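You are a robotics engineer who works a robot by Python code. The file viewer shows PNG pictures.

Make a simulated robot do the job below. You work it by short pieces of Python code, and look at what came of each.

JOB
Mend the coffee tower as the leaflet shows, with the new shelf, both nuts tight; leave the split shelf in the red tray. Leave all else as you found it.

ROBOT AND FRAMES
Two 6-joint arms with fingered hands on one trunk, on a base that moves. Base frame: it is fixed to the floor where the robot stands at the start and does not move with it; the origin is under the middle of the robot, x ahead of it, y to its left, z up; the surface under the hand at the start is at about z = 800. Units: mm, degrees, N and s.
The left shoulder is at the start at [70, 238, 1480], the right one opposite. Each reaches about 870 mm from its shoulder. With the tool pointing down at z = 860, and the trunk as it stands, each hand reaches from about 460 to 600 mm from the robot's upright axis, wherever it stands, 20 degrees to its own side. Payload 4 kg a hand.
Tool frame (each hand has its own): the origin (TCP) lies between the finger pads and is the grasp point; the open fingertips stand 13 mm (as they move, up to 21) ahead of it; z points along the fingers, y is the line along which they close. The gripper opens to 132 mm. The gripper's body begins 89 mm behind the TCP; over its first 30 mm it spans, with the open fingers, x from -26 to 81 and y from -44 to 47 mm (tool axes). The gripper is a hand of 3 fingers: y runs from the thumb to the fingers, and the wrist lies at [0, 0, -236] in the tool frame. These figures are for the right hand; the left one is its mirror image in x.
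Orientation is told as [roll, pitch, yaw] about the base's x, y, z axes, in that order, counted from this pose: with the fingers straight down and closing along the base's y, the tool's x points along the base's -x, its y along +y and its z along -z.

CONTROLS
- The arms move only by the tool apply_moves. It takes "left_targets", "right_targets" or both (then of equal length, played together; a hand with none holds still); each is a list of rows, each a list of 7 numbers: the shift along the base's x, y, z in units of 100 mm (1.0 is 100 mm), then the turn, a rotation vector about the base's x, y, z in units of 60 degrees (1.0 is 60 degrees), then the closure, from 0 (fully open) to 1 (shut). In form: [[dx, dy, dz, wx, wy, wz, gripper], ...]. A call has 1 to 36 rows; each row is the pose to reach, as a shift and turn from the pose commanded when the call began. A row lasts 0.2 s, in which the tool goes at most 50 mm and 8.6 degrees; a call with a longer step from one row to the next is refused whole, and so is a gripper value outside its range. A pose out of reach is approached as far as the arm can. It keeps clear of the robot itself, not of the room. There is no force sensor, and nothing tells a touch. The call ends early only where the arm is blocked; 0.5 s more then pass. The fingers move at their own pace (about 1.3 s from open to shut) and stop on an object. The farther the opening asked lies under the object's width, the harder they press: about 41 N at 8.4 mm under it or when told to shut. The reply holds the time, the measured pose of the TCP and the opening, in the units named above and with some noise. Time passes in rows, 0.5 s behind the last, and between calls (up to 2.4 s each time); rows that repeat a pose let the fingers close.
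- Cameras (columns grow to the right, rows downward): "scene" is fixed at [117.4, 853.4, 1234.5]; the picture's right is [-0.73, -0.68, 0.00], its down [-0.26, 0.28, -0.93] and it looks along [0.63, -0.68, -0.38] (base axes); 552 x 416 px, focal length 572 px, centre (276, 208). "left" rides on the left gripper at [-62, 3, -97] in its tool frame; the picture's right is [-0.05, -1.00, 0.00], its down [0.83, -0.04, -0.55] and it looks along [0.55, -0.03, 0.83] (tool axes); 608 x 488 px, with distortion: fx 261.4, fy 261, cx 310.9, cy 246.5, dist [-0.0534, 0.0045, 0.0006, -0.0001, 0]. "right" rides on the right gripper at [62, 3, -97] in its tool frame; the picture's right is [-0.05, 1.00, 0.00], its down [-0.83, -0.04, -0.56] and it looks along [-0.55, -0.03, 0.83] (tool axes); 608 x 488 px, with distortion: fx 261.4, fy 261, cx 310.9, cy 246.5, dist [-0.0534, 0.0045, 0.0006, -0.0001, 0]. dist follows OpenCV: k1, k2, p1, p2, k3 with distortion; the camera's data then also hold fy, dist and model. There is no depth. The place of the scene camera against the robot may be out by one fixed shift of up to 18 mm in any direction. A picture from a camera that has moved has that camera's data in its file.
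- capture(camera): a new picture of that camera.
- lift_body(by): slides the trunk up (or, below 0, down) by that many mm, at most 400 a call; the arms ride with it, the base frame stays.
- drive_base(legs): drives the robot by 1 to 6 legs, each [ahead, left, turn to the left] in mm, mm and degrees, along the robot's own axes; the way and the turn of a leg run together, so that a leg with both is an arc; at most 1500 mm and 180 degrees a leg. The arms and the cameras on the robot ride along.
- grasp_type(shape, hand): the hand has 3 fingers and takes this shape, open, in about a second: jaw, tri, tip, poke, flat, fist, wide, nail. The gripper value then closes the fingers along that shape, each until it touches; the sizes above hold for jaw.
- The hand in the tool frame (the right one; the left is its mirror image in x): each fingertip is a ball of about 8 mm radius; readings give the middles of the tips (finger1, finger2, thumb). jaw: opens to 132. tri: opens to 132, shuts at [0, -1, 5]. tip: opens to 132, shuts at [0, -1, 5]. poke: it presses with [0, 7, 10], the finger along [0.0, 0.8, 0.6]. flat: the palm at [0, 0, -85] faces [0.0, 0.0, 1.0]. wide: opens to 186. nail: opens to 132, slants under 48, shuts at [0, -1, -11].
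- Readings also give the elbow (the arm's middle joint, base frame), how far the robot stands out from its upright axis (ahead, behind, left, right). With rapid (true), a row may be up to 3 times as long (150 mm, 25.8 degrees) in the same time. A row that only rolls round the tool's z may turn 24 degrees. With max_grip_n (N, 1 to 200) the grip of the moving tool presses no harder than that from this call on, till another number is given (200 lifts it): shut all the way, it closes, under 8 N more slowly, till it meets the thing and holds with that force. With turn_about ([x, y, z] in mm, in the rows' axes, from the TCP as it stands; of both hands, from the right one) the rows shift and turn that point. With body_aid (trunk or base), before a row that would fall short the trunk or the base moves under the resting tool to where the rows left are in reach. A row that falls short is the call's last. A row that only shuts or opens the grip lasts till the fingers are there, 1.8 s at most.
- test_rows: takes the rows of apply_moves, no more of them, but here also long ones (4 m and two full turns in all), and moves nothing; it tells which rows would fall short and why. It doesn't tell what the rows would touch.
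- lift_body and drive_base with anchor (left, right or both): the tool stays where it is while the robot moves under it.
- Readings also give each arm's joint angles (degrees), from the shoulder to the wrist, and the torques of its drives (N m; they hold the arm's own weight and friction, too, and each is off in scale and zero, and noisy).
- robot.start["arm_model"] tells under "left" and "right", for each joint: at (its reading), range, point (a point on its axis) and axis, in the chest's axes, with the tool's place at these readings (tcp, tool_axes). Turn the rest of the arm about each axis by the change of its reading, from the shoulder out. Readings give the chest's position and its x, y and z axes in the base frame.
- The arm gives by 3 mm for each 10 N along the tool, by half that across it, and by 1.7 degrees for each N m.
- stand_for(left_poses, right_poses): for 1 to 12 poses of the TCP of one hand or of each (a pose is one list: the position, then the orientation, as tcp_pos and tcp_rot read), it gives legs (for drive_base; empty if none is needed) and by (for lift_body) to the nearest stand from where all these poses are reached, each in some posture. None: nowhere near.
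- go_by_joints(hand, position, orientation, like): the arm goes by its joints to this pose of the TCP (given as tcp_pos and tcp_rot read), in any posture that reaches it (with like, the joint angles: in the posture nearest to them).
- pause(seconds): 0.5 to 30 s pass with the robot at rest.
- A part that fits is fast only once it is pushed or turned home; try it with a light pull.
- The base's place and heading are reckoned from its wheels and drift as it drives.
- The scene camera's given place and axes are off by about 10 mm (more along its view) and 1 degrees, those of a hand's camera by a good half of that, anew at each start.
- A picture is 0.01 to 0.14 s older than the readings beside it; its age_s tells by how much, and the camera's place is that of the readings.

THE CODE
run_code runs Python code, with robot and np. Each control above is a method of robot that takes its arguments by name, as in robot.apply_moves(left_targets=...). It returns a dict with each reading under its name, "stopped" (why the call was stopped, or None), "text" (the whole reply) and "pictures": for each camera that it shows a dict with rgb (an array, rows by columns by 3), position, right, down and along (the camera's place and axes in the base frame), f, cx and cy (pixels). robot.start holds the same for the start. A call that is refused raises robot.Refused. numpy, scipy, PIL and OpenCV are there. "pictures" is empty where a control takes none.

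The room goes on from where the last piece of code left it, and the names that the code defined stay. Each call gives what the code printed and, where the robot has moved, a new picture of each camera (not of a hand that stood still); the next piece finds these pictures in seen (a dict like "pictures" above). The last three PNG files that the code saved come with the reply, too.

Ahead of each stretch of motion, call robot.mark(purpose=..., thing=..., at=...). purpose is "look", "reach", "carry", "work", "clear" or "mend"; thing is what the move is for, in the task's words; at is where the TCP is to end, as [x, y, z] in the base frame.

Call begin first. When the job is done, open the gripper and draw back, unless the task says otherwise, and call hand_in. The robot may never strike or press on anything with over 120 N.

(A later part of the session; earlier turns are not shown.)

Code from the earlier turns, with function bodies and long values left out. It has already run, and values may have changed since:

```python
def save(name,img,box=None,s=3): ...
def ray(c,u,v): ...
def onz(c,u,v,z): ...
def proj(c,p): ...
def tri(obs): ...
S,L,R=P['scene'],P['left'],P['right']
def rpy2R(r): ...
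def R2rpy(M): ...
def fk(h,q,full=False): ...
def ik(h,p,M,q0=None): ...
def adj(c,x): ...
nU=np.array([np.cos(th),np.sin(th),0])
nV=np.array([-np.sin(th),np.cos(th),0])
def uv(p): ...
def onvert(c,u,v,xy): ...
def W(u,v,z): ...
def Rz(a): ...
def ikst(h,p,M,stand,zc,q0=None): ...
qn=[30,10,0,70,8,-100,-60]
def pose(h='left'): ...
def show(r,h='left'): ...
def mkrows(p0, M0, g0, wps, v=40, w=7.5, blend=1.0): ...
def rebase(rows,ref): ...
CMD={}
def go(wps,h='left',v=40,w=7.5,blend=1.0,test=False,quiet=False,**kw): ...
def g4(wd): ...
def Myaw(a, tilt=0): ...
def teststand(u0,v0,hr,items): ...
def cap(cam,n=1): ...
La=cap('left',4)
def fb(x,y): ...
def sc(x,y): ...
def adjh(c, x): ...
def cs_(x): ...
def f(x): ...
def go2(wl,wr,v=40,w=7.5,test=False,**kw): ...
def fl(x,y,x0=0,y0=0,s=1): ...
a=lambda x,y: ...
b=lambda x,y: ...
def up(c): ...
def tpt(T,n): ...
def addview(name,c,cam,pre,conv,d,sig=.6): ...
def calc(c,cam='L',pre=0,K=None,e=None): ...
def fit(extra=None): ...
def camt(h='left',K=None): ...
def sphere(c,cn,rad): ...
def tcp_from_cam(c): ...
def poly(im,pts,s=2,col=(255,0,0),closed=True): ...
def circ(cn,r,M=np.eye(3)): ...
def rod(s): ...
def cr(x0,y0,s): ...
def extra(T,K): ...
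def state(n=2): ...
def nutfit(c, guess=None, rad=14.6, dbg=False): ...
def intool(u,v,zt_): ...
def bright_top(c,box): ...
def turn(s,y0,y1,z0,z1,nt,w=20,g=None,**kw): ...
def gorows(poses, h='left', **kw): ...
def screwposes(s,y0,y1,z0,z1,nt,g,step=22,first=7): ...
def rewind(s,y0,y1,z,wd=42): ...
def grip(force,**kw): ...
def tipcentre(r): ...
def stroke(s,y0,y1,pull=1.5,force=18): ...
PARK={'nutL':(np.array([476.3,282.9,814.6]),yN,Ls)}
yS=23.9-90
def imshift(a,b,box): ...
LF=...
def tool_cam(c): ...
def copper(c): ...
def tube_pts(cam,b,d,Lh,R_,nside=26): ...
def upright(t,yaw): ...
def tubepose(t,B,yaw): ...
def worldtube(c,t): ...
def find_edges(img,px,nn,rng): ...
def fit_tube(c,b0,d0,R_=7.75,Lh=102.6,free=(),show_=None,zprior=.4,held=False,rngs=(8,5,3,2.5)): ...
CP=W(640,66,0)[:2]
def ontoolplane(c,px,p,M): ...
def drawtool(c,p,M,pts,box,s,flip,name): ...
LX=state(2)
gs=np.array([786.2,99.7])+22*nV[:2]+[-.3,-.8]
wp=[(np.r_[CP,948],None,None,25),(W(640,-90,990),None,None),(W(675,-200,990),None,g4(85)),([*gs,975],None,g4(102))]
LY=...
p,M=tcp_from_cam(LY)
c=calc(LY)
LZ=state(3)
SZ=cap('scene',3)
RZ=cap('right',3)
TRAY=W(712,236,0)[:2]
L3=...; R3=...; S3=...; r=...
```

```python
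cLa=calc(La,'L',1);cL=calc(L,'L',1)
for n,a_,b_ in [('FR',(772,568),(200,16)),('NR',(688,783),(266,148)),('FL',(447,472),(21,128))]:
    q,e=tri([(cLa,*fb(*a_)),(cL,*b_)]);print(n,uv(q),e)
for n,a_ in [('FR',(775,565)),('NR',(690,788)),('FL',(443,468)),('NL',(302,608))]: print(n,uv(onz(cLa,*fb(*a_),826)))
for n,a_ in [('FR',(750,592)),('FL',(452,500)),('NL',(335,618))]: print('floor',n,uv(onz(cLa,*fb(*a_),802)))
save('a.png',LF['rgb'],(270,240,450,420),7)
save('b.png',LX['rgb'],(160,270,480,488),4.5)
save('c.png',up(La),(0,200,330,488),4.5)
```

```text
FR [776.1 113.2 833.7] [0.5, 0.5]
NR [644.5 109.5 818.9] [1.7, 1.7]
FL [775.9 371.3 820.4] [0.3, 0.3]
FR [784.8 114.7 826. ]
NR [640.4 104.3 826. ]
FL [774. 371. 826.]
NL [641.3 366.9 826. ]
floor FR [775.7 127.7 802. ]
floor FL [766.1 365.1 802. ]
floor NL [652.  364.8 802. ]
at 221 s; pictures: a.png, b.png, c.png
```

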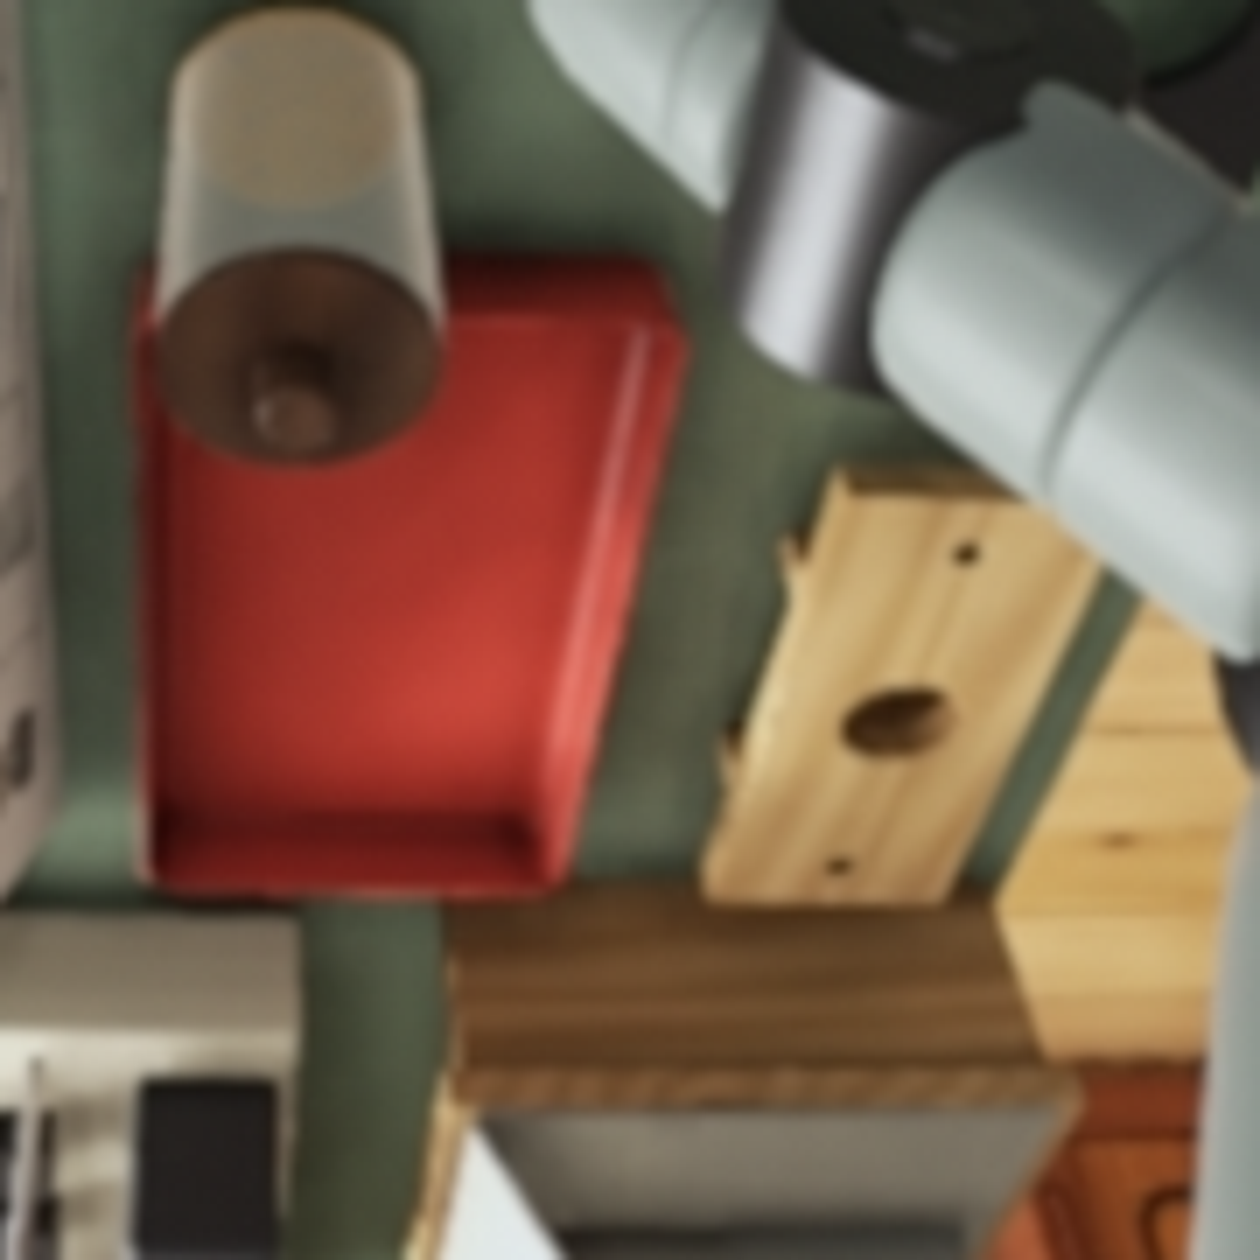

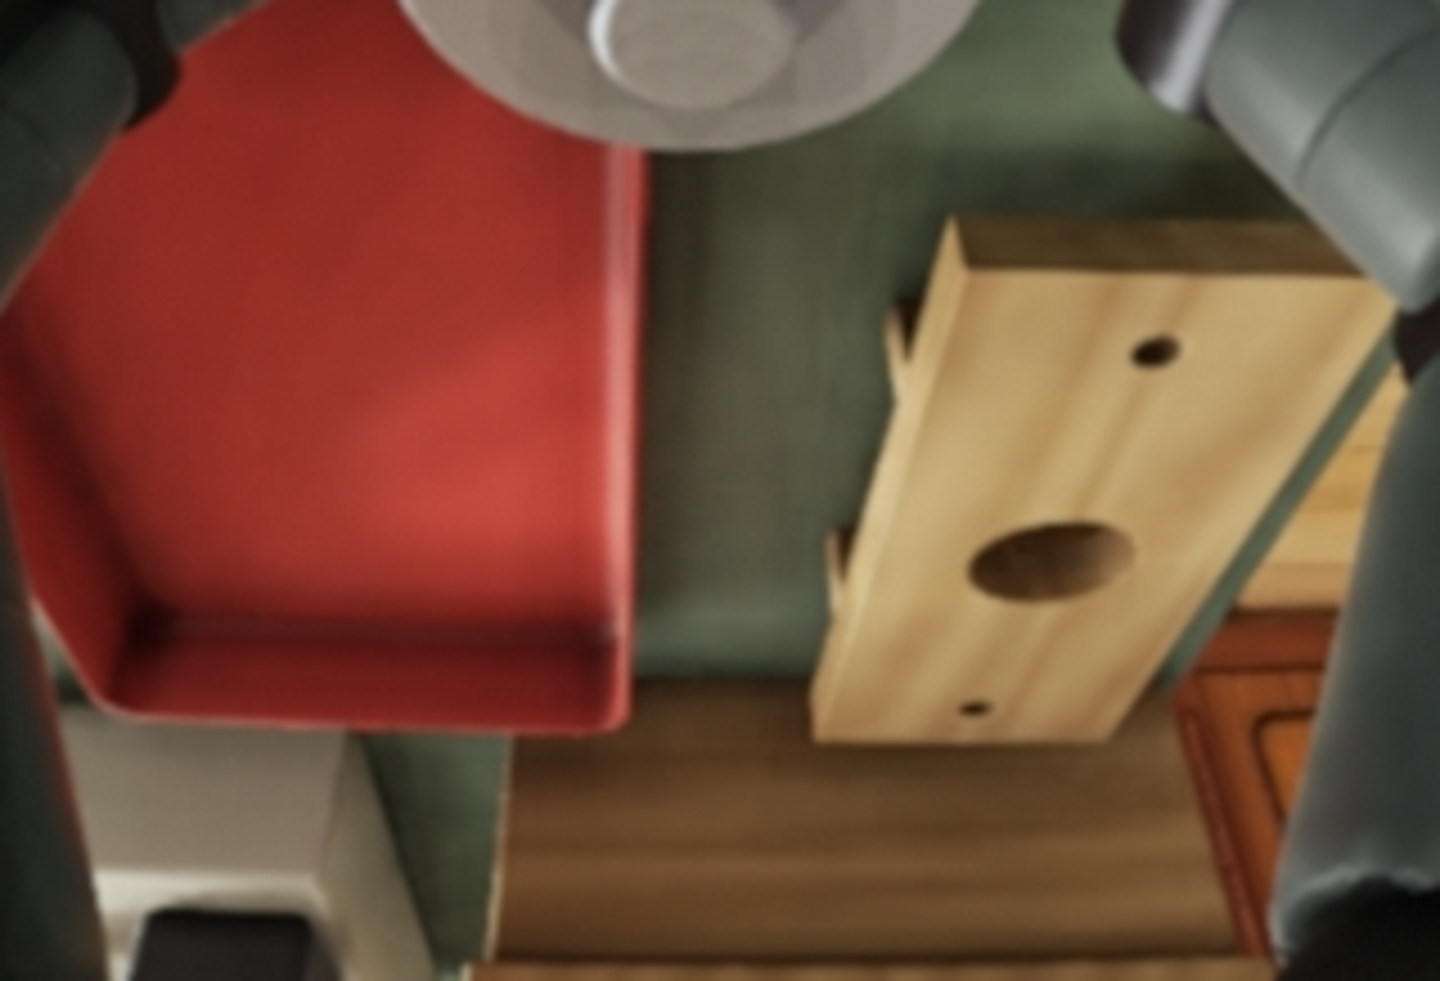

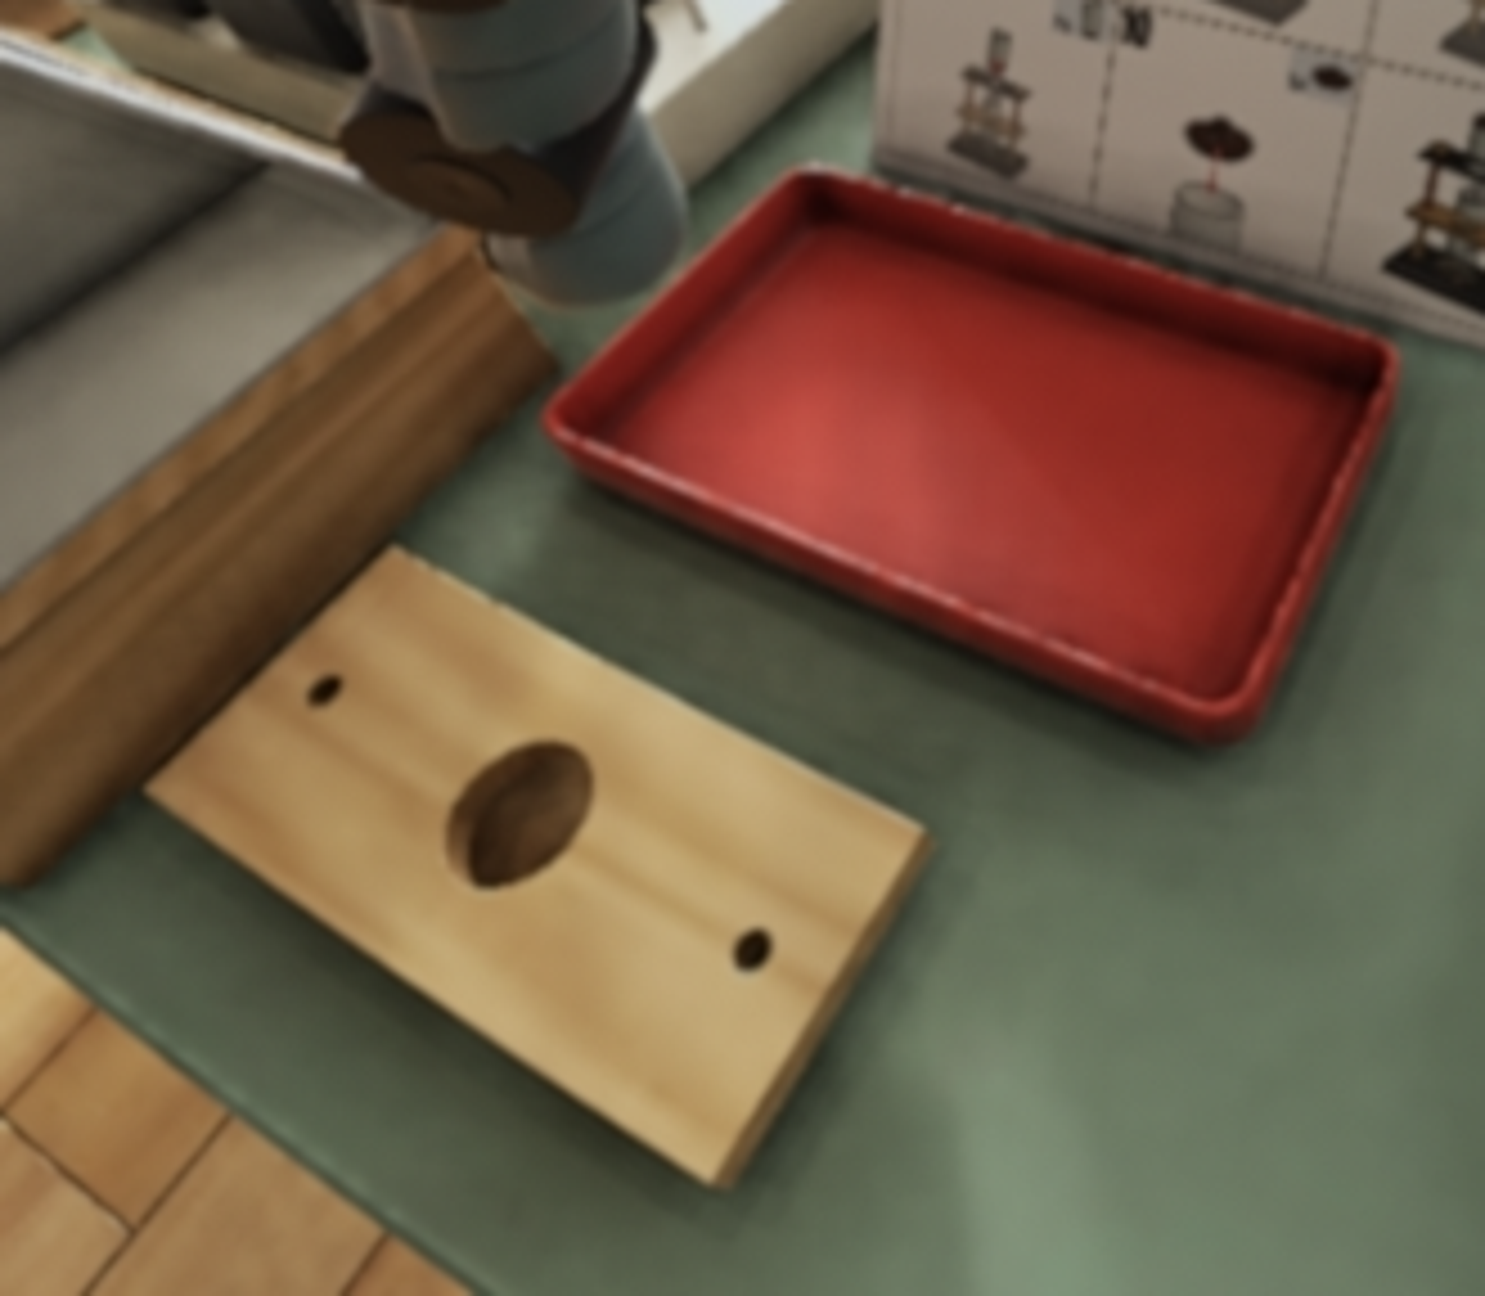

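```python
cF=calc(LF);cX=calc(LX);a1=cr(270,240,7);a2=cr(160,270,4.5);a3=lambda x,y:fl(x,y,0,200,4.5)
for n,o in [('tray NL',[(cF,*a1(560,890)),(cX,*a2(622,728)),(cLa,*a3(546,422))]),('tray FL',[(cF,*a1(148,884)),(cX,*a2(108,714)),(cLa,*a3(805,168))]),('tray NR',[(cF,*a1(680,325)),(cLa,*a3(1232,712))]),
 ('floor FL',[(cF,*a1(172,815)),(cX,*a2(150,615)),(cLa,*a3(815,222))]),
 ('sh FR',[(cF,*a1(848,492)),(cX,*a2(965,267)),(cLa,*a3(925,828))]),('sh FL',[(cF,*a1(708,900)),(cX,*a2(815,741)),(cLa,*a3(392,545))]),('sh NL',[(cF,*a1(948,905)),(cX,*a2(1108,741)),(cLa,*a3(145,790))]),
 ('hR',[(cF,*a1(966,553)),(cX,*a2(1156,351)),(cLa,*a3(753,948))]),('hL',[(cF,*a1(839,866)),(cX,*a2(974,709)),(cLa,*a3(325,690))]),('hC',[(cF,*a1(900,724)),(cX,*a2(1050,563)),(cLa,*a3(520,812))]),
 ('case bot F',[(cF,*a1(445,895)),(cLa,*a3(560,372))]),('case top F',[(cF,*a1(455,1068)),(cLa,*a3(472,250))])]:
    q,e=tri(o);print(n,uv(q),e)
for n,x in [('b1',(885,310)),('b1',(905,400)),('b2',(828,535)),('b2',(838,615))]: print(n,uv(onz(cX,*a2(*x),800)),uv(onz(cX,*a2(*x),816)))
for n,x in [('near rim',(650,150)),('near rim',(632,700)),('far rim',(35,600))]: print(n,uv(onz(cX,*a2(*x),826)))
for n,x in [('near rim',(686,350)),('far rim',(136,330)),('right rim',(550,318)),('far rim',(140,860))]: print(n,uv(onz(cF,*a1(*x),826)))
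for n,x in [('floor near',(592,330)),('floor near',(530,800)),('floor far',(185,500))]: print(n,uv(onz(cF,*a1(*x),802)))
```

```text
tray NL [639.6 361.  829.9] [1.0, 1.1, 0.4]
tray FL [775.1 365.7 828.9] [0.3, 1.9, 1.8]
tray NR [646.  109.8 826.8] [0.9, 0.9]
floor FL [769.4 363.4 804.6] [1.3, 4.2, 3.0]
sh FR [587.9 169.6 826.4] [1.1, 0.4, 0.7]
sh FL [586.8 371.3 827.5] [1.3, 1.1, 0.6]
sh NL [505.6 368.6 828.9] [1.6, 1.3, 0.5]
hR [547.9 191.9 826.8] [0.4, 0.3, 0.3]
hL [547.  349.4 827.2] [1.2, 1.5, 0.5]
hC [547.1 270.4 827.4] [0.8, 0.9, 0.2]
case bot F [668.5 405.  803.7] [2.9, 2.9]
case top F [670.1 409.7 864.8] [0.9, 0.9]
b1 [590.1 218.3 800. ] [595.9 196.7 816. ]
b1 [579.9 251.5 800. ] [586.8 226.4 816. ]
b2 [589.3 313.9 800. ] [595.2 282.4 816. ]
b2 [580.2 359.3 800. ] [587.1 323.2 816. ]
near rim [642.9 145.  826. ]
near rim [638.4 351.9 826. ]
far rim [782.5 308.7 826. ]
near rim [642.1 118.2 826. ]
far rim [782.2 119.1 826. ]
right rim [678.5 109.1 826. ]
far rim [777.8 356.8 826. ]
floor near [660.4 134.8 802. ]
floor near [646.7 352.7 802. ]
floor far [768.3 208.5 802. ]
at 221 s; pictures: none, as the robot has not moved
```

```python
pt=W(711,253,0)[:2];yT=yS+.6
wp=[([*gs,1062],None,None,10),(W(715,-130,1060),None,None),(W(700,30,1000),None,None),(W(708,225,965),Myaw(yT),None),([*pt,885],None,None,30)]
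go(wp+[([*pt,815],None,None)],test=True)
for z in (815,): print(ikst('left',np.r_[pt,z],Myaw(yT),(172,-86,0),1455,qn)[:2])
for p_,z in ((W(547,292,826),0),(W(547,292,880),0),(W(560,260,930),0),(W(600,200,960),0),(W(630,290,880),0)): print(uv(p_),[ikst('left',p_,Myaw(yS),(172,-86,0),zc,qn)[:2] for zc in(1455,1480)])
```

```text
19 every row is in reach
left fingertips at the last pose, as now bent (base frame): [[598.0, 523.0, 810.0], [588.0, 545.0, 810.0], [511.0, 497.0, 811.0]]
(array([ 17.1,  37.3,   0. ,  32.9,  41.1, -61.6, -10.9]), np.float64(1.911252860344509e-13))
[547. 292. 826.] [(array([-31.8,  52.2,   0. ,  76.4,  60.3, -50.8,  10. ]), np.float64(3.867438655786284e-13)), (array([-26.7,  47.2,   0. ,  70. ,  57.5, -51.2,   5.1]), np.float64(1.299542454446789e-12))]
[547. 292. 880.] [(array([-45.9,  68.3,   0. ,  88.2,  70.1, -43.6,  21.4]), np.float64(3.935578473619067e-13)), (array([-38.5,  59.6,   0. ,  83.1,  64.8, -48.5,  15.9]), np.float64(2.256164238101156e-12))]
[560. 260. 930.] [(array([-59.4,  90. ,   0. ,  97.3,  78.3, -32.3,  37.6]), np.float64(10.315096415197424)), (array([-47.9,  74.5,   0. ,  95.1,  69.4, -43.8,  30.9]), np.float64(3.382390733482901e-13))]
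[600. 200. 960.] [(array([-40.9,  80.2,   0. , 103.5,  69.6, -52.9,  40.7]), np.float64(1.0605597565947172e-11)), (array([-32.2,  66.3,   0. ,  99.7,  61.3, -62.3,  33.9]), np.float64(3.4983162925134252e-12))]
[630. 290. 880.] [(array([-19.9,  56.2,   0. ,  73.2,  62.8, -61.7,   8. ]), np.float64(2.7936510989536037e-12)), (array([-15.4,  51.3,   0. ,  67.4,  58.8, -61.7,   4. ]), np.float64(4.744372906512946e-13))]
at 221 s; pictures: scene
```

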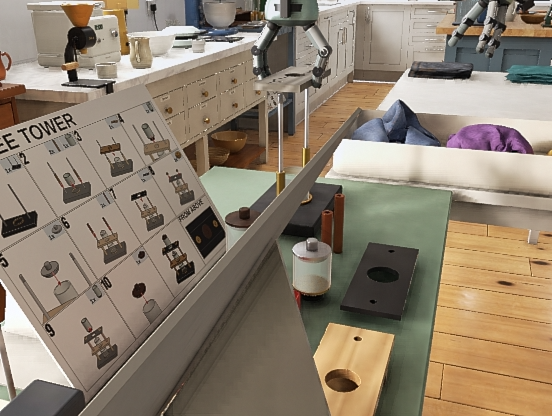

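```python
r=go(wp,v=38);L4=state(3)
save('a.png',L4['rgb'],None,2)
c=calc(L4)
```

```text
t 225.6 left pos [552.6 516.5 883.1] uv [712.7 253.3 883.1] rot [0.0, 0.1, -65.5] w 73.2 stopped None
  q [6.3, 43.1, 0.0, 53.1, 46.2, -69.5, -1.2] tq [9.16, 12.67, 0.78, 4.31, 0.04, -0.1, 0.03] tips [[-11.8, 45.0, 5.4], [12.1, 44.8, 5.8], [0.1, -44.5, 3.6]] chest [174.8, -83.7, 1480.2]
  cam-tcp [552.83 517.25 884.15] rpy [ -0.     0.23 -65.54] minus cmd [ 1.68  1.72 -0.85] drot [ 0.21  0.1  -0.04]
at 226 s; pictures: scene, left, a.png
```

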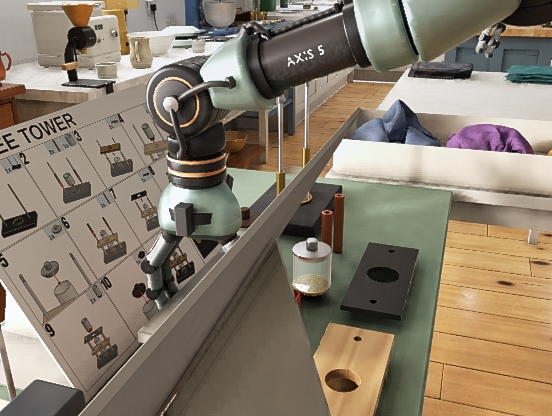

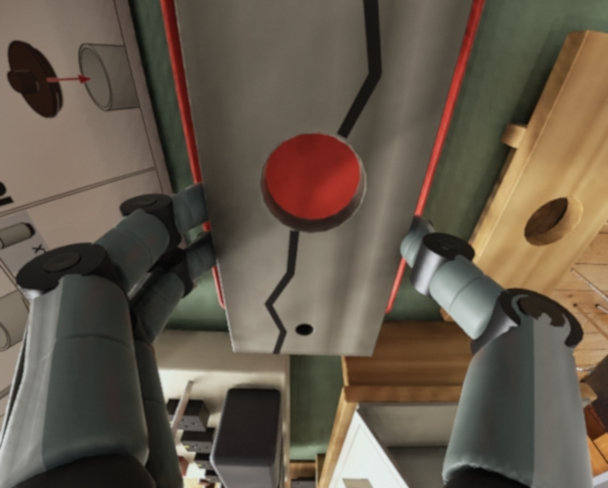

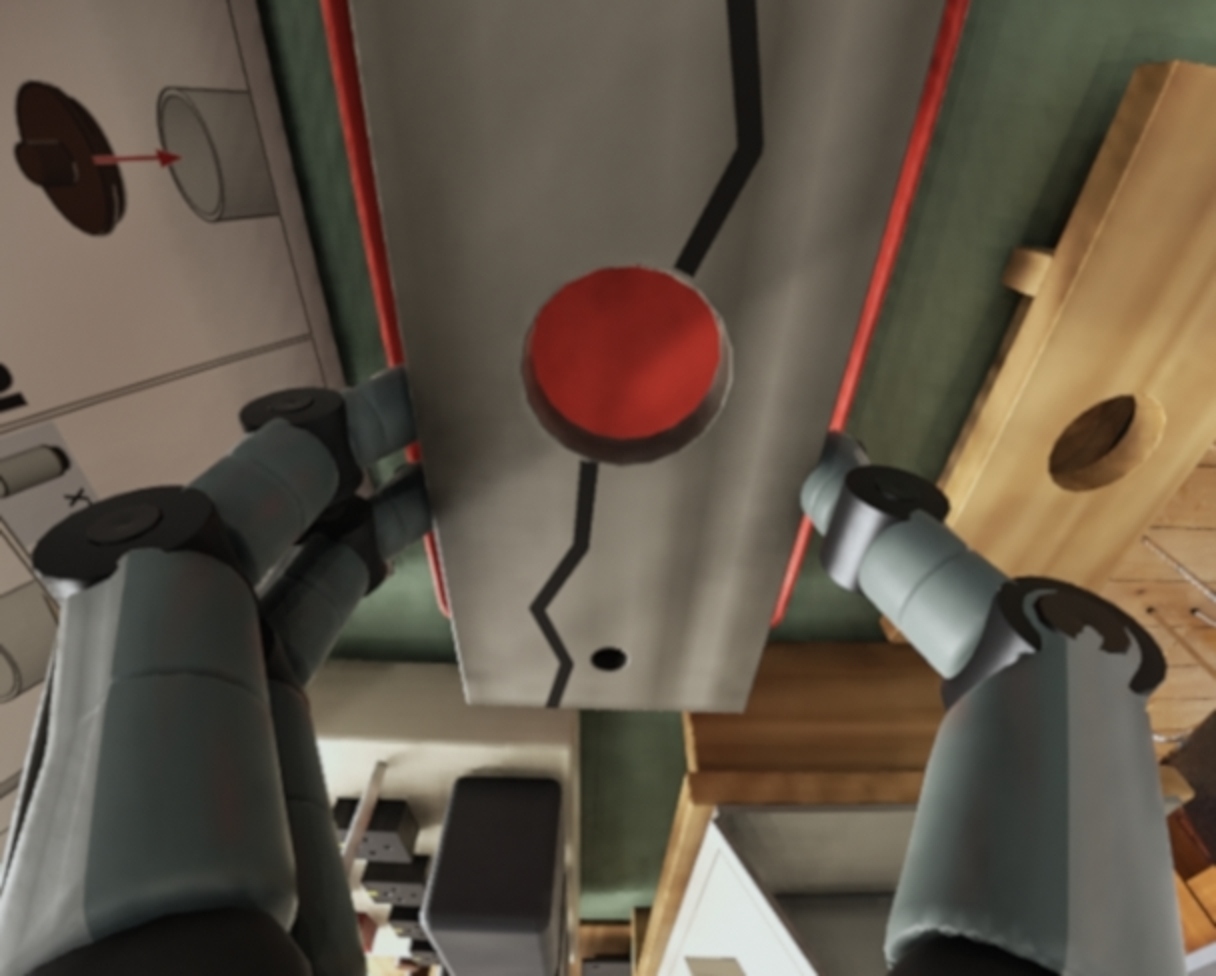

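```python
p,M=tcp_from_cam(L4);a4=cr(0,0,2);Q=[]
for n,x in [('far',(321,0)),('far',(440,605)),('near',(971,0)),('near',(780,620))]:
    q=onz(c,*a4(*x),828);Q.append(M.T@(q-p));print(n,uv(q),Q[-1])
dy=np.mean([q[1] for q in Q]);print(dy)
pt2=pt+np.clip(dy,-4,4)*nU[:2]
r=go([([*pt2,835],None,None,18),([*pt2,816],None,None,5)]);L5=state(3)
save('a.png',L5['rgb'],None,2)
```

```text
far [783.7 171.6 828. ] [-83.7  69.1  55.8]
far [779.3 356.6 828. ] [101.3  67.8  56.6]
near [642.2 161.  828. ] [-92.  -72.6  55.8]
near [639.2 356.7 828. ] [103.8 -72.3  56.6]
-1.9848702854944378
t 227.7 left pos [551.  517.1 816.6] uv [711.5 254.5 816.6] rot [0.4, 0.4, -65.6] w 72.9 stopped None
  q [22.2, 35.6, 0.0, 22.0, 40.4, -55.7, -15.8] tq [8.98, 9.66, 0.88, 3.44, 0.27, -0.26, 0.01] tips [[-11.8, 45.0, 5.4], [12.1, 44.8, 5.8], [0.1, -44.5, 3.6]] chest [174.3, -85.8, 1479.6]
  cam-tcp [549.47 516.45 817.27] rpy [  0.39   0.26 -65.49] minus cmd [0.15 1.72 1.27] drot [ 0.4  -0.25  0.01]
at 228 s; pictures: scene, left, a.png
```

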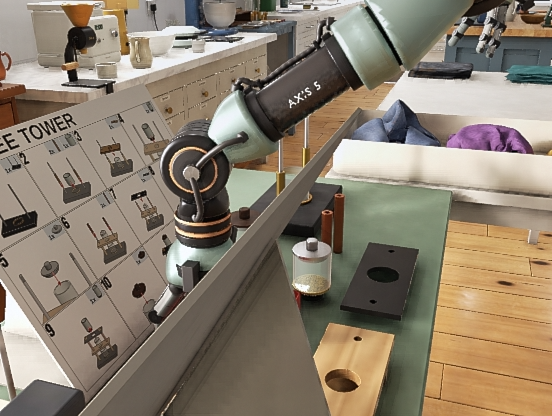

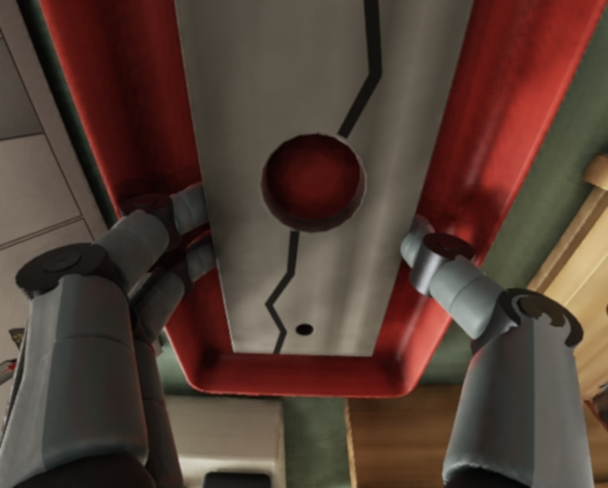

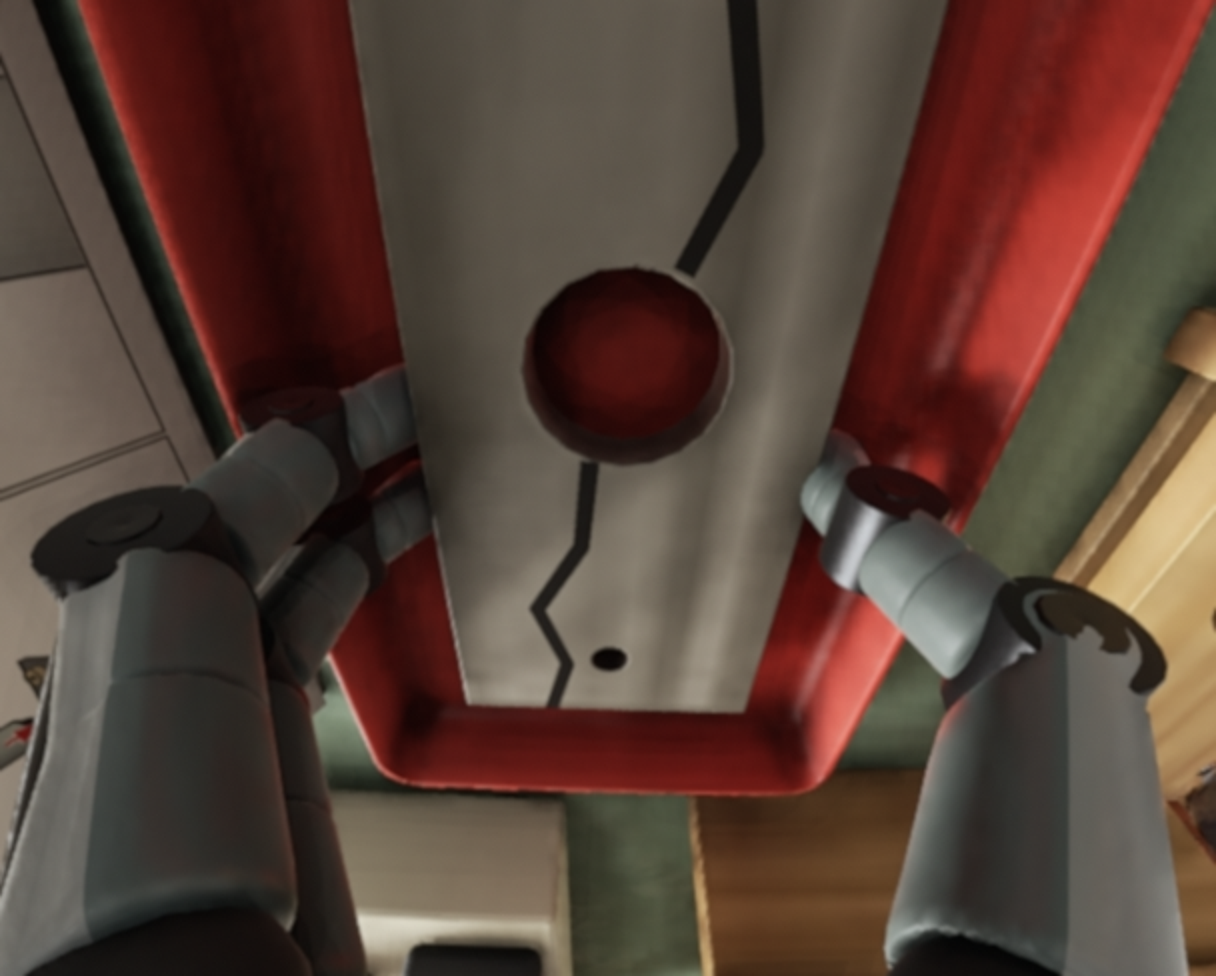

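```python
robot.mark(purpose='clear',thing='split shelf',at=[*pt2,875])
r=gorows([(np.r_[pt2,816.3],Myaw(yT),g4(78)),(np.r_[pt2,816.6],Myaw(yT),g4(86))]);L6=state(2)
gn=W(546.5,290.5,0)[:2]
wp=[(np.r_[pt2,868],None,None,20),(W(630,275,880),Myaw(yS),g4(98)),([*gn,866],None,g4(102))]
if go(wp+[([*gn,826],None,None)],test=True):
    robot.mark(purpose='reach',thing='new shelf',at=[*gn,826])
    r=go(wp,v=35);L7=state(3);S7=cap('scene',3)
    save('a.png',L7['rgb'],(100,0,500,420),3.2)
```

```text
cam-tcp [552.09 516.38 818.5 ] rpy [  0.6    0.2  -65.65] minus cmd [2.76 1.65 1.9 ] drot [ 0.44 -0.47 -0.15]
10 every row is in reach
left fingertips at the last pose, as now bent (base frame): [[439.0, 495.0, 821.0], [430.0, 517.0, 821.0], [339.0, 463.0, 822.0]]
t 231.5 left pos [385.3 484.  865.6] uv [546.3 290.2 865.6] rot [0.2, 0.4, -66.0] w 99.8 stopped None
  q [-36.8, 56.6, 0.0, 81.8, 61.8, -48.9, 15.5] tq [2.3, 11.17, 1.0, 2.19, 0.21, 0.04, -0.03] tips [[-12.3, 57.4, 5.4], [11.9, 57.5, 5.1], [0.2, -60.4, 4.1]] chest [174.0, -84.0, 1478.1]
  cam-tcp [385.81 485.09 865.99] rpy [  0.19   0.45 -66.09] minus cmd [ 0.47  0.77 -0.01] drot [0.49 0.01 0.01]
at 231 s; pictures: scene, left, a.png
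```

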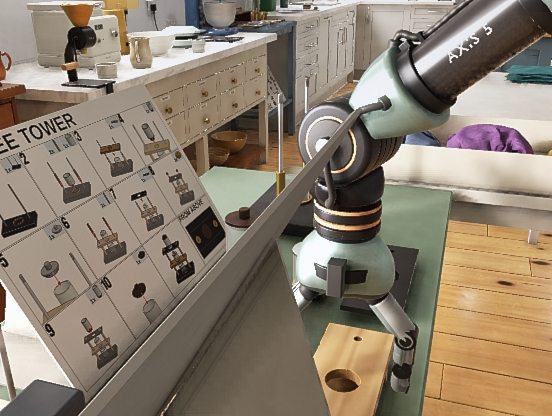

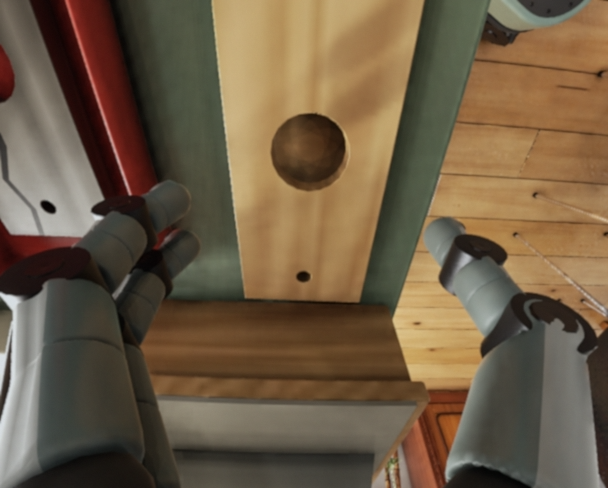

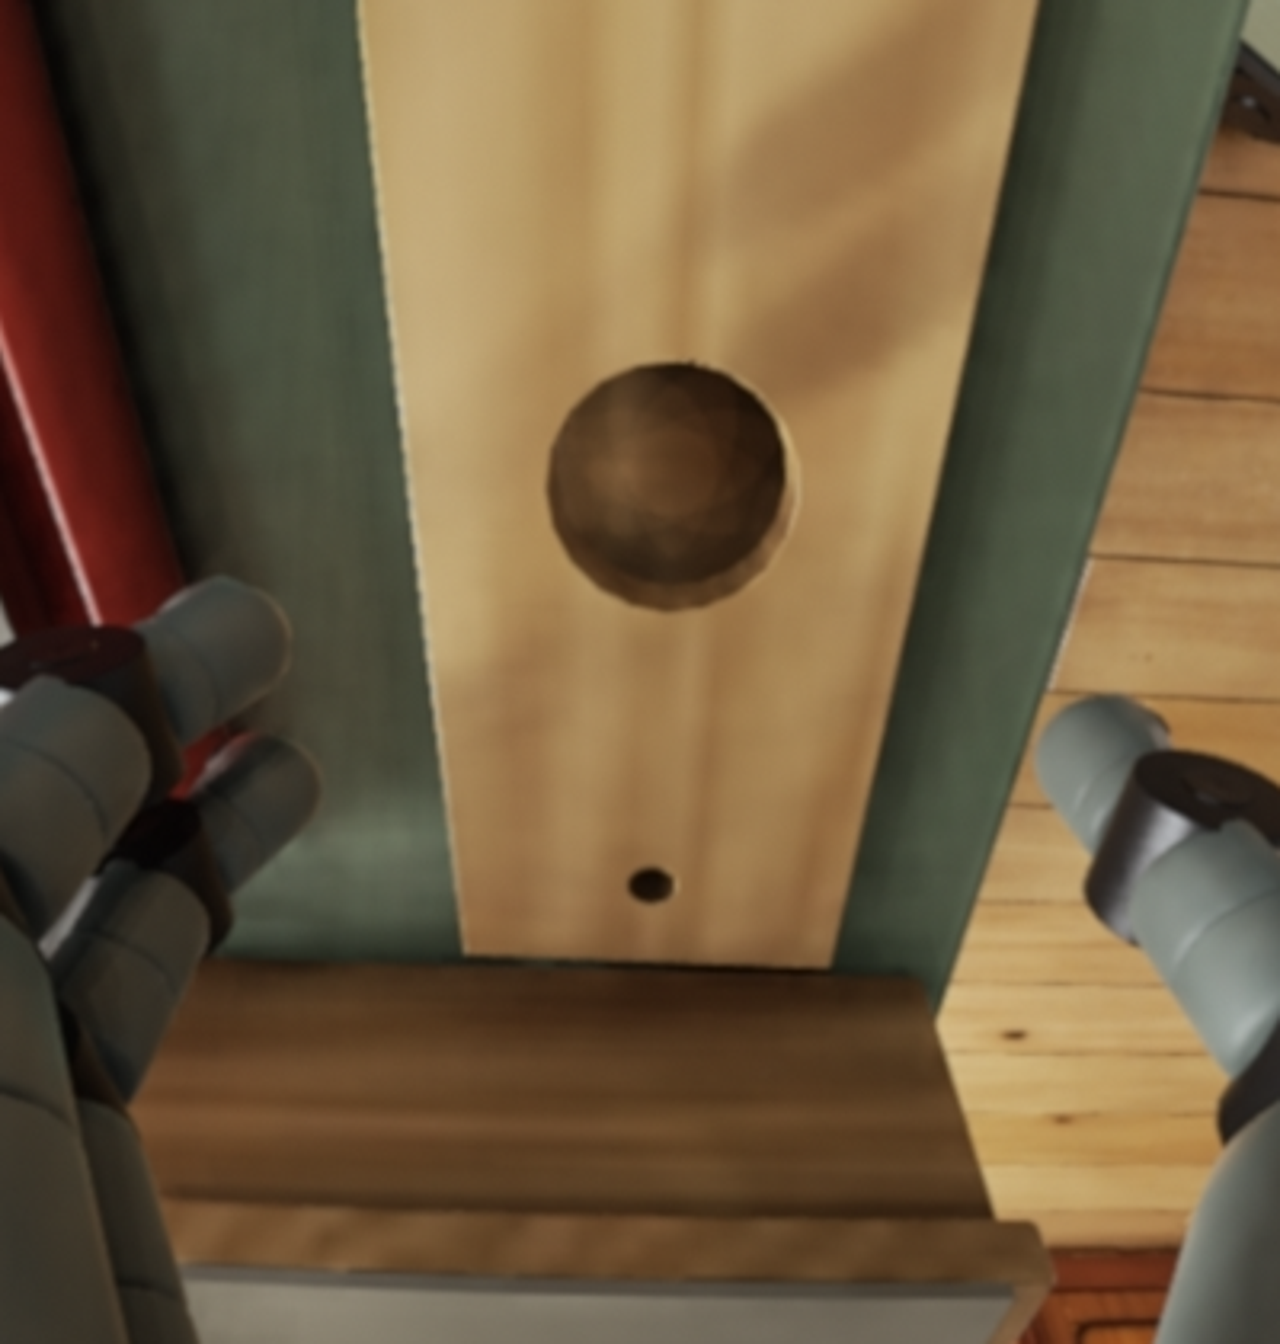

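```python
p,M=tcp_from_cam(L7);c=calc(L7);a7=cr(100,0,3.2);Q={}
for n,x in [('hole',(673,487)),('hL',(652,885)),('FL',(464,954)),('NL',(832,969)),('F0',(357,0)),('N0',(1038,0))]:
    q=onz(c,*a7(*x),827);Q[n]=M.T@(q-p);print(n,uv(q),Q[n])
ym=np.mean([Q[k][1] for k in('FL','NL','F0','N0')]);ang=np.degrees(np.arctan2((Q['FL']+Q['NL']-Q['F0']-Q['N0'])[1],(Q['FL']+Q['NL']-Q['F0']-Q['N0'])[0]))
print('ymid',ym,'ang',ang,'width',Q['FL'][1]-Q['NL'][1],Q['F0'][1]-Q['N0'][1])
dx=(Q['FL'][0]+Q['NL'][0])/2-79.1
gn2=gn+np.clip(dx,-3,3)*nV[:2]+np.clip(ym,-3,3)*nU[:2];print(dx,gn2)
r=go([([*gn2,826],Myaw(yS-np.clip(ang,-1.5,1.5)),g4(96),15)],quiet=True)
r=go([(None,None,g4(86)),(None,None,1.0)],max_grip_n=28,blend=.5);L8=state(3)
save('a.png',np.hstack([L3['rgb'][0:400,150:500],L8['rgb'][0:400,150:500]]),None,2.2)
```

```text
hole [548.6 266.5 827. ] [-24.8   1.1  38.8]
hL [548.3 346.9 827. ] [55.6  1.3 39.4]
FL [588.9 369.6 827. ] [77.9 42.1 39.7]
NL [506.8 369.6 827. ] [ 78.5 -40.   39.5]
F0 [589.6 210.6 827. ] [-81.   41.7  38.5]
N0 [508.4 205.5 827. ] [-85.6 -39.5  38.2]
ymid 1.055375459614103 ang -0.002590050491253933 width 82.05012868857052 81.20707514088511
-0.8775211589943837 [386.7 483.9]
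t 234.7 left pos [388.3 485.2 827.2] uv [549.6 290.1 827.2] rot [0.1, 0.3, -66.1] w 72.5 stopped None
  q [-27.9, 47.7, 0.0, 71.8, 56.8, -50.8, 7.2] tq [2.79, 11.11, 0.91, 2.87, 0.13, -0.02, -0.03] tips [[-12.7, 45.1, 4.6], [12.3, 45.2, 4.7], [-0.1, -46.0, 2.9]] chest [174.1, -83.9, 1478.1]
  cam-tcp [388.2  485.65 826.66] rpy [  0.17   0.43 -66.1 ] minus cmd [1.55 1.71 0.66] drot [ 0.46  0.02 -0.01]
at 235 s; pictures: scene, left, a.png
```

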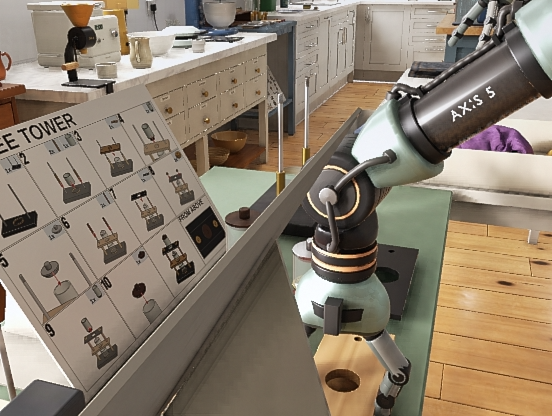

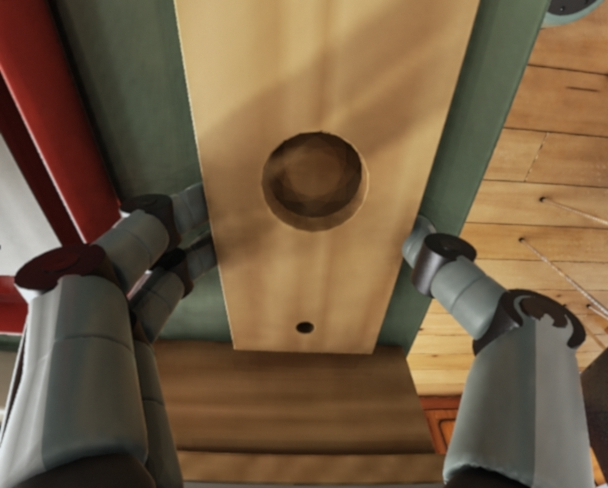

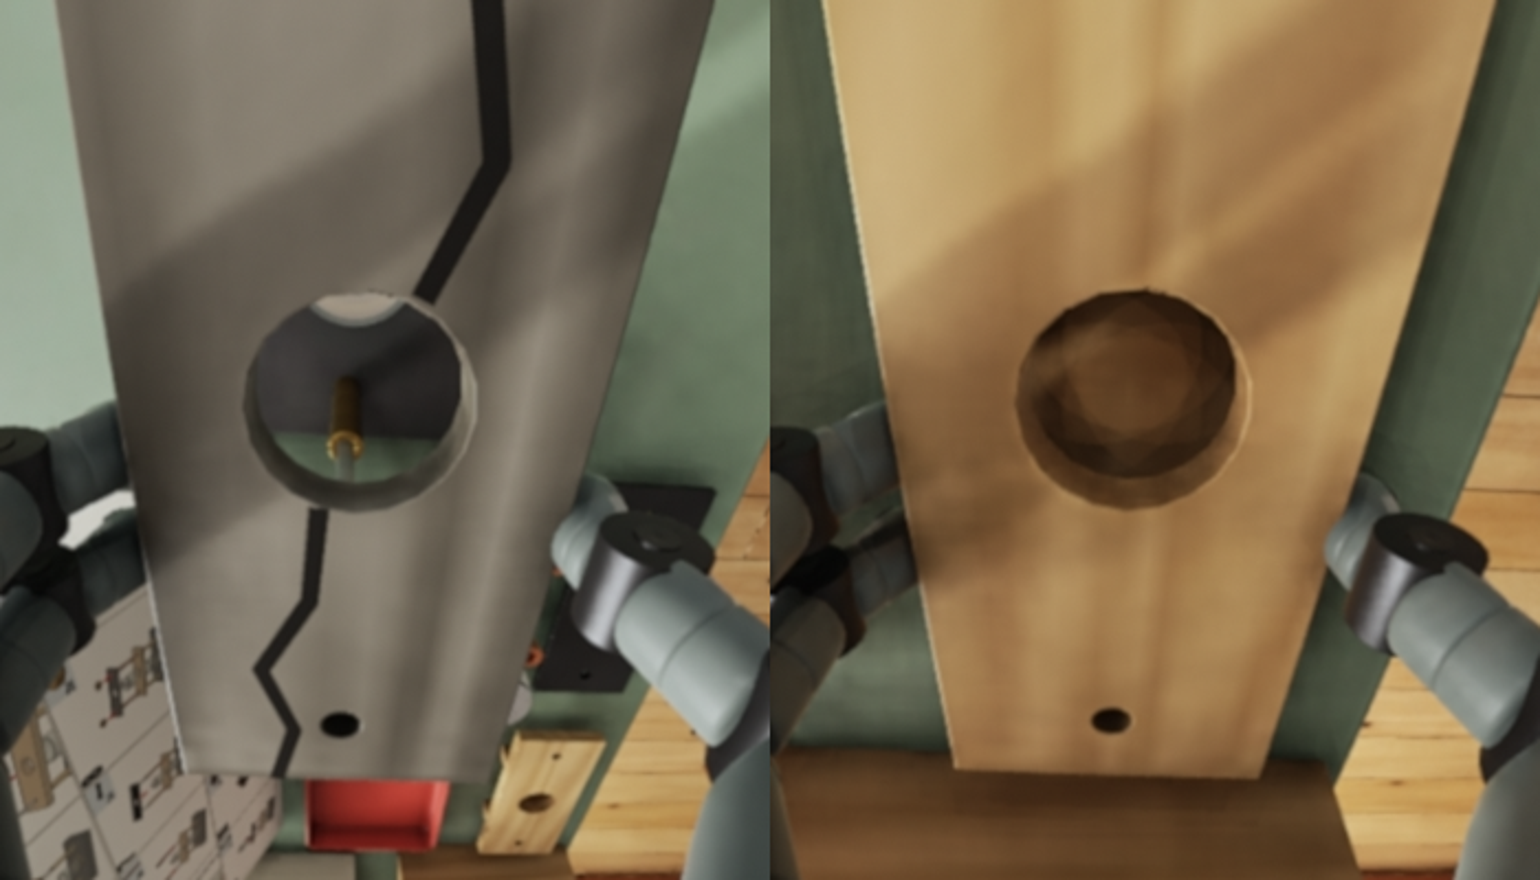

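```python
wp=[([*gn2,862],None,None,14),(W(605,280,915),Myaw(yS),None),(W(650,205,975),None,None),(W(688,-10,1042),None,None),(W(706,-140,1067),None,None),([*gs,1067],None,None,30),([*gs,1058],None,None,6)]
if go(wp,test=True):
    robot.mark(purpose='carry',thing='new shelf',at=[*gs,915.5])
    r=go(wp,v=38);L9=state(4);S9=cap('scene',4);R9=cap('right',4)
    save('a.png',np.hstack([L3['rgb'][0:400,150:500],L9['rgb'][0:400,150:500]]),None,2.2)
    save('b.png',np.vstack([up(R3)[110:180,130:280],up(R9)[110:180,130:280]]),None,8)
    save('c.png',np.vstack([S3['rgb'][55:120,240:345],S9['rgb'][55:120,240:345]]),None,10)
```

```text
23 every row is in reach
left fingertips at the last pose, as now bent (base frame): [[824.0, 126.0, 1053.0], [814.0, 148.0, 1053.0], [736.0, 100.0, 1054.0]]
t 240.5 left pos [ 777.1  120.5 1058.2] uv [ 760.7 -199.4 1058.2] rot [0.2, 0.1, -66.0] w 72.5 stopped None
  q [37.4, -3.8, 0.0, 67.4, -3.2, -104.6, 25.7] tq [17.22, -0.27, 1.02, 7.25, 0.16, -0.04, -0.04] tips [[-12.7, 45.1, 4.6], [12.3, 45.2, 4.7], [-0.1, -46.0, 2.9]] chest [176.7, -85.8, 1479.6]
  cam-tcp [ 775.85  120.06 1058.72] rpy [  0.14   0.21 -66.03] minus cmd [-1.28  0.98  0.72] drot [ 0.25 -0.05  0.07]
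at 241 s; pictures: scene, left, a.png, b.png, c.png
```

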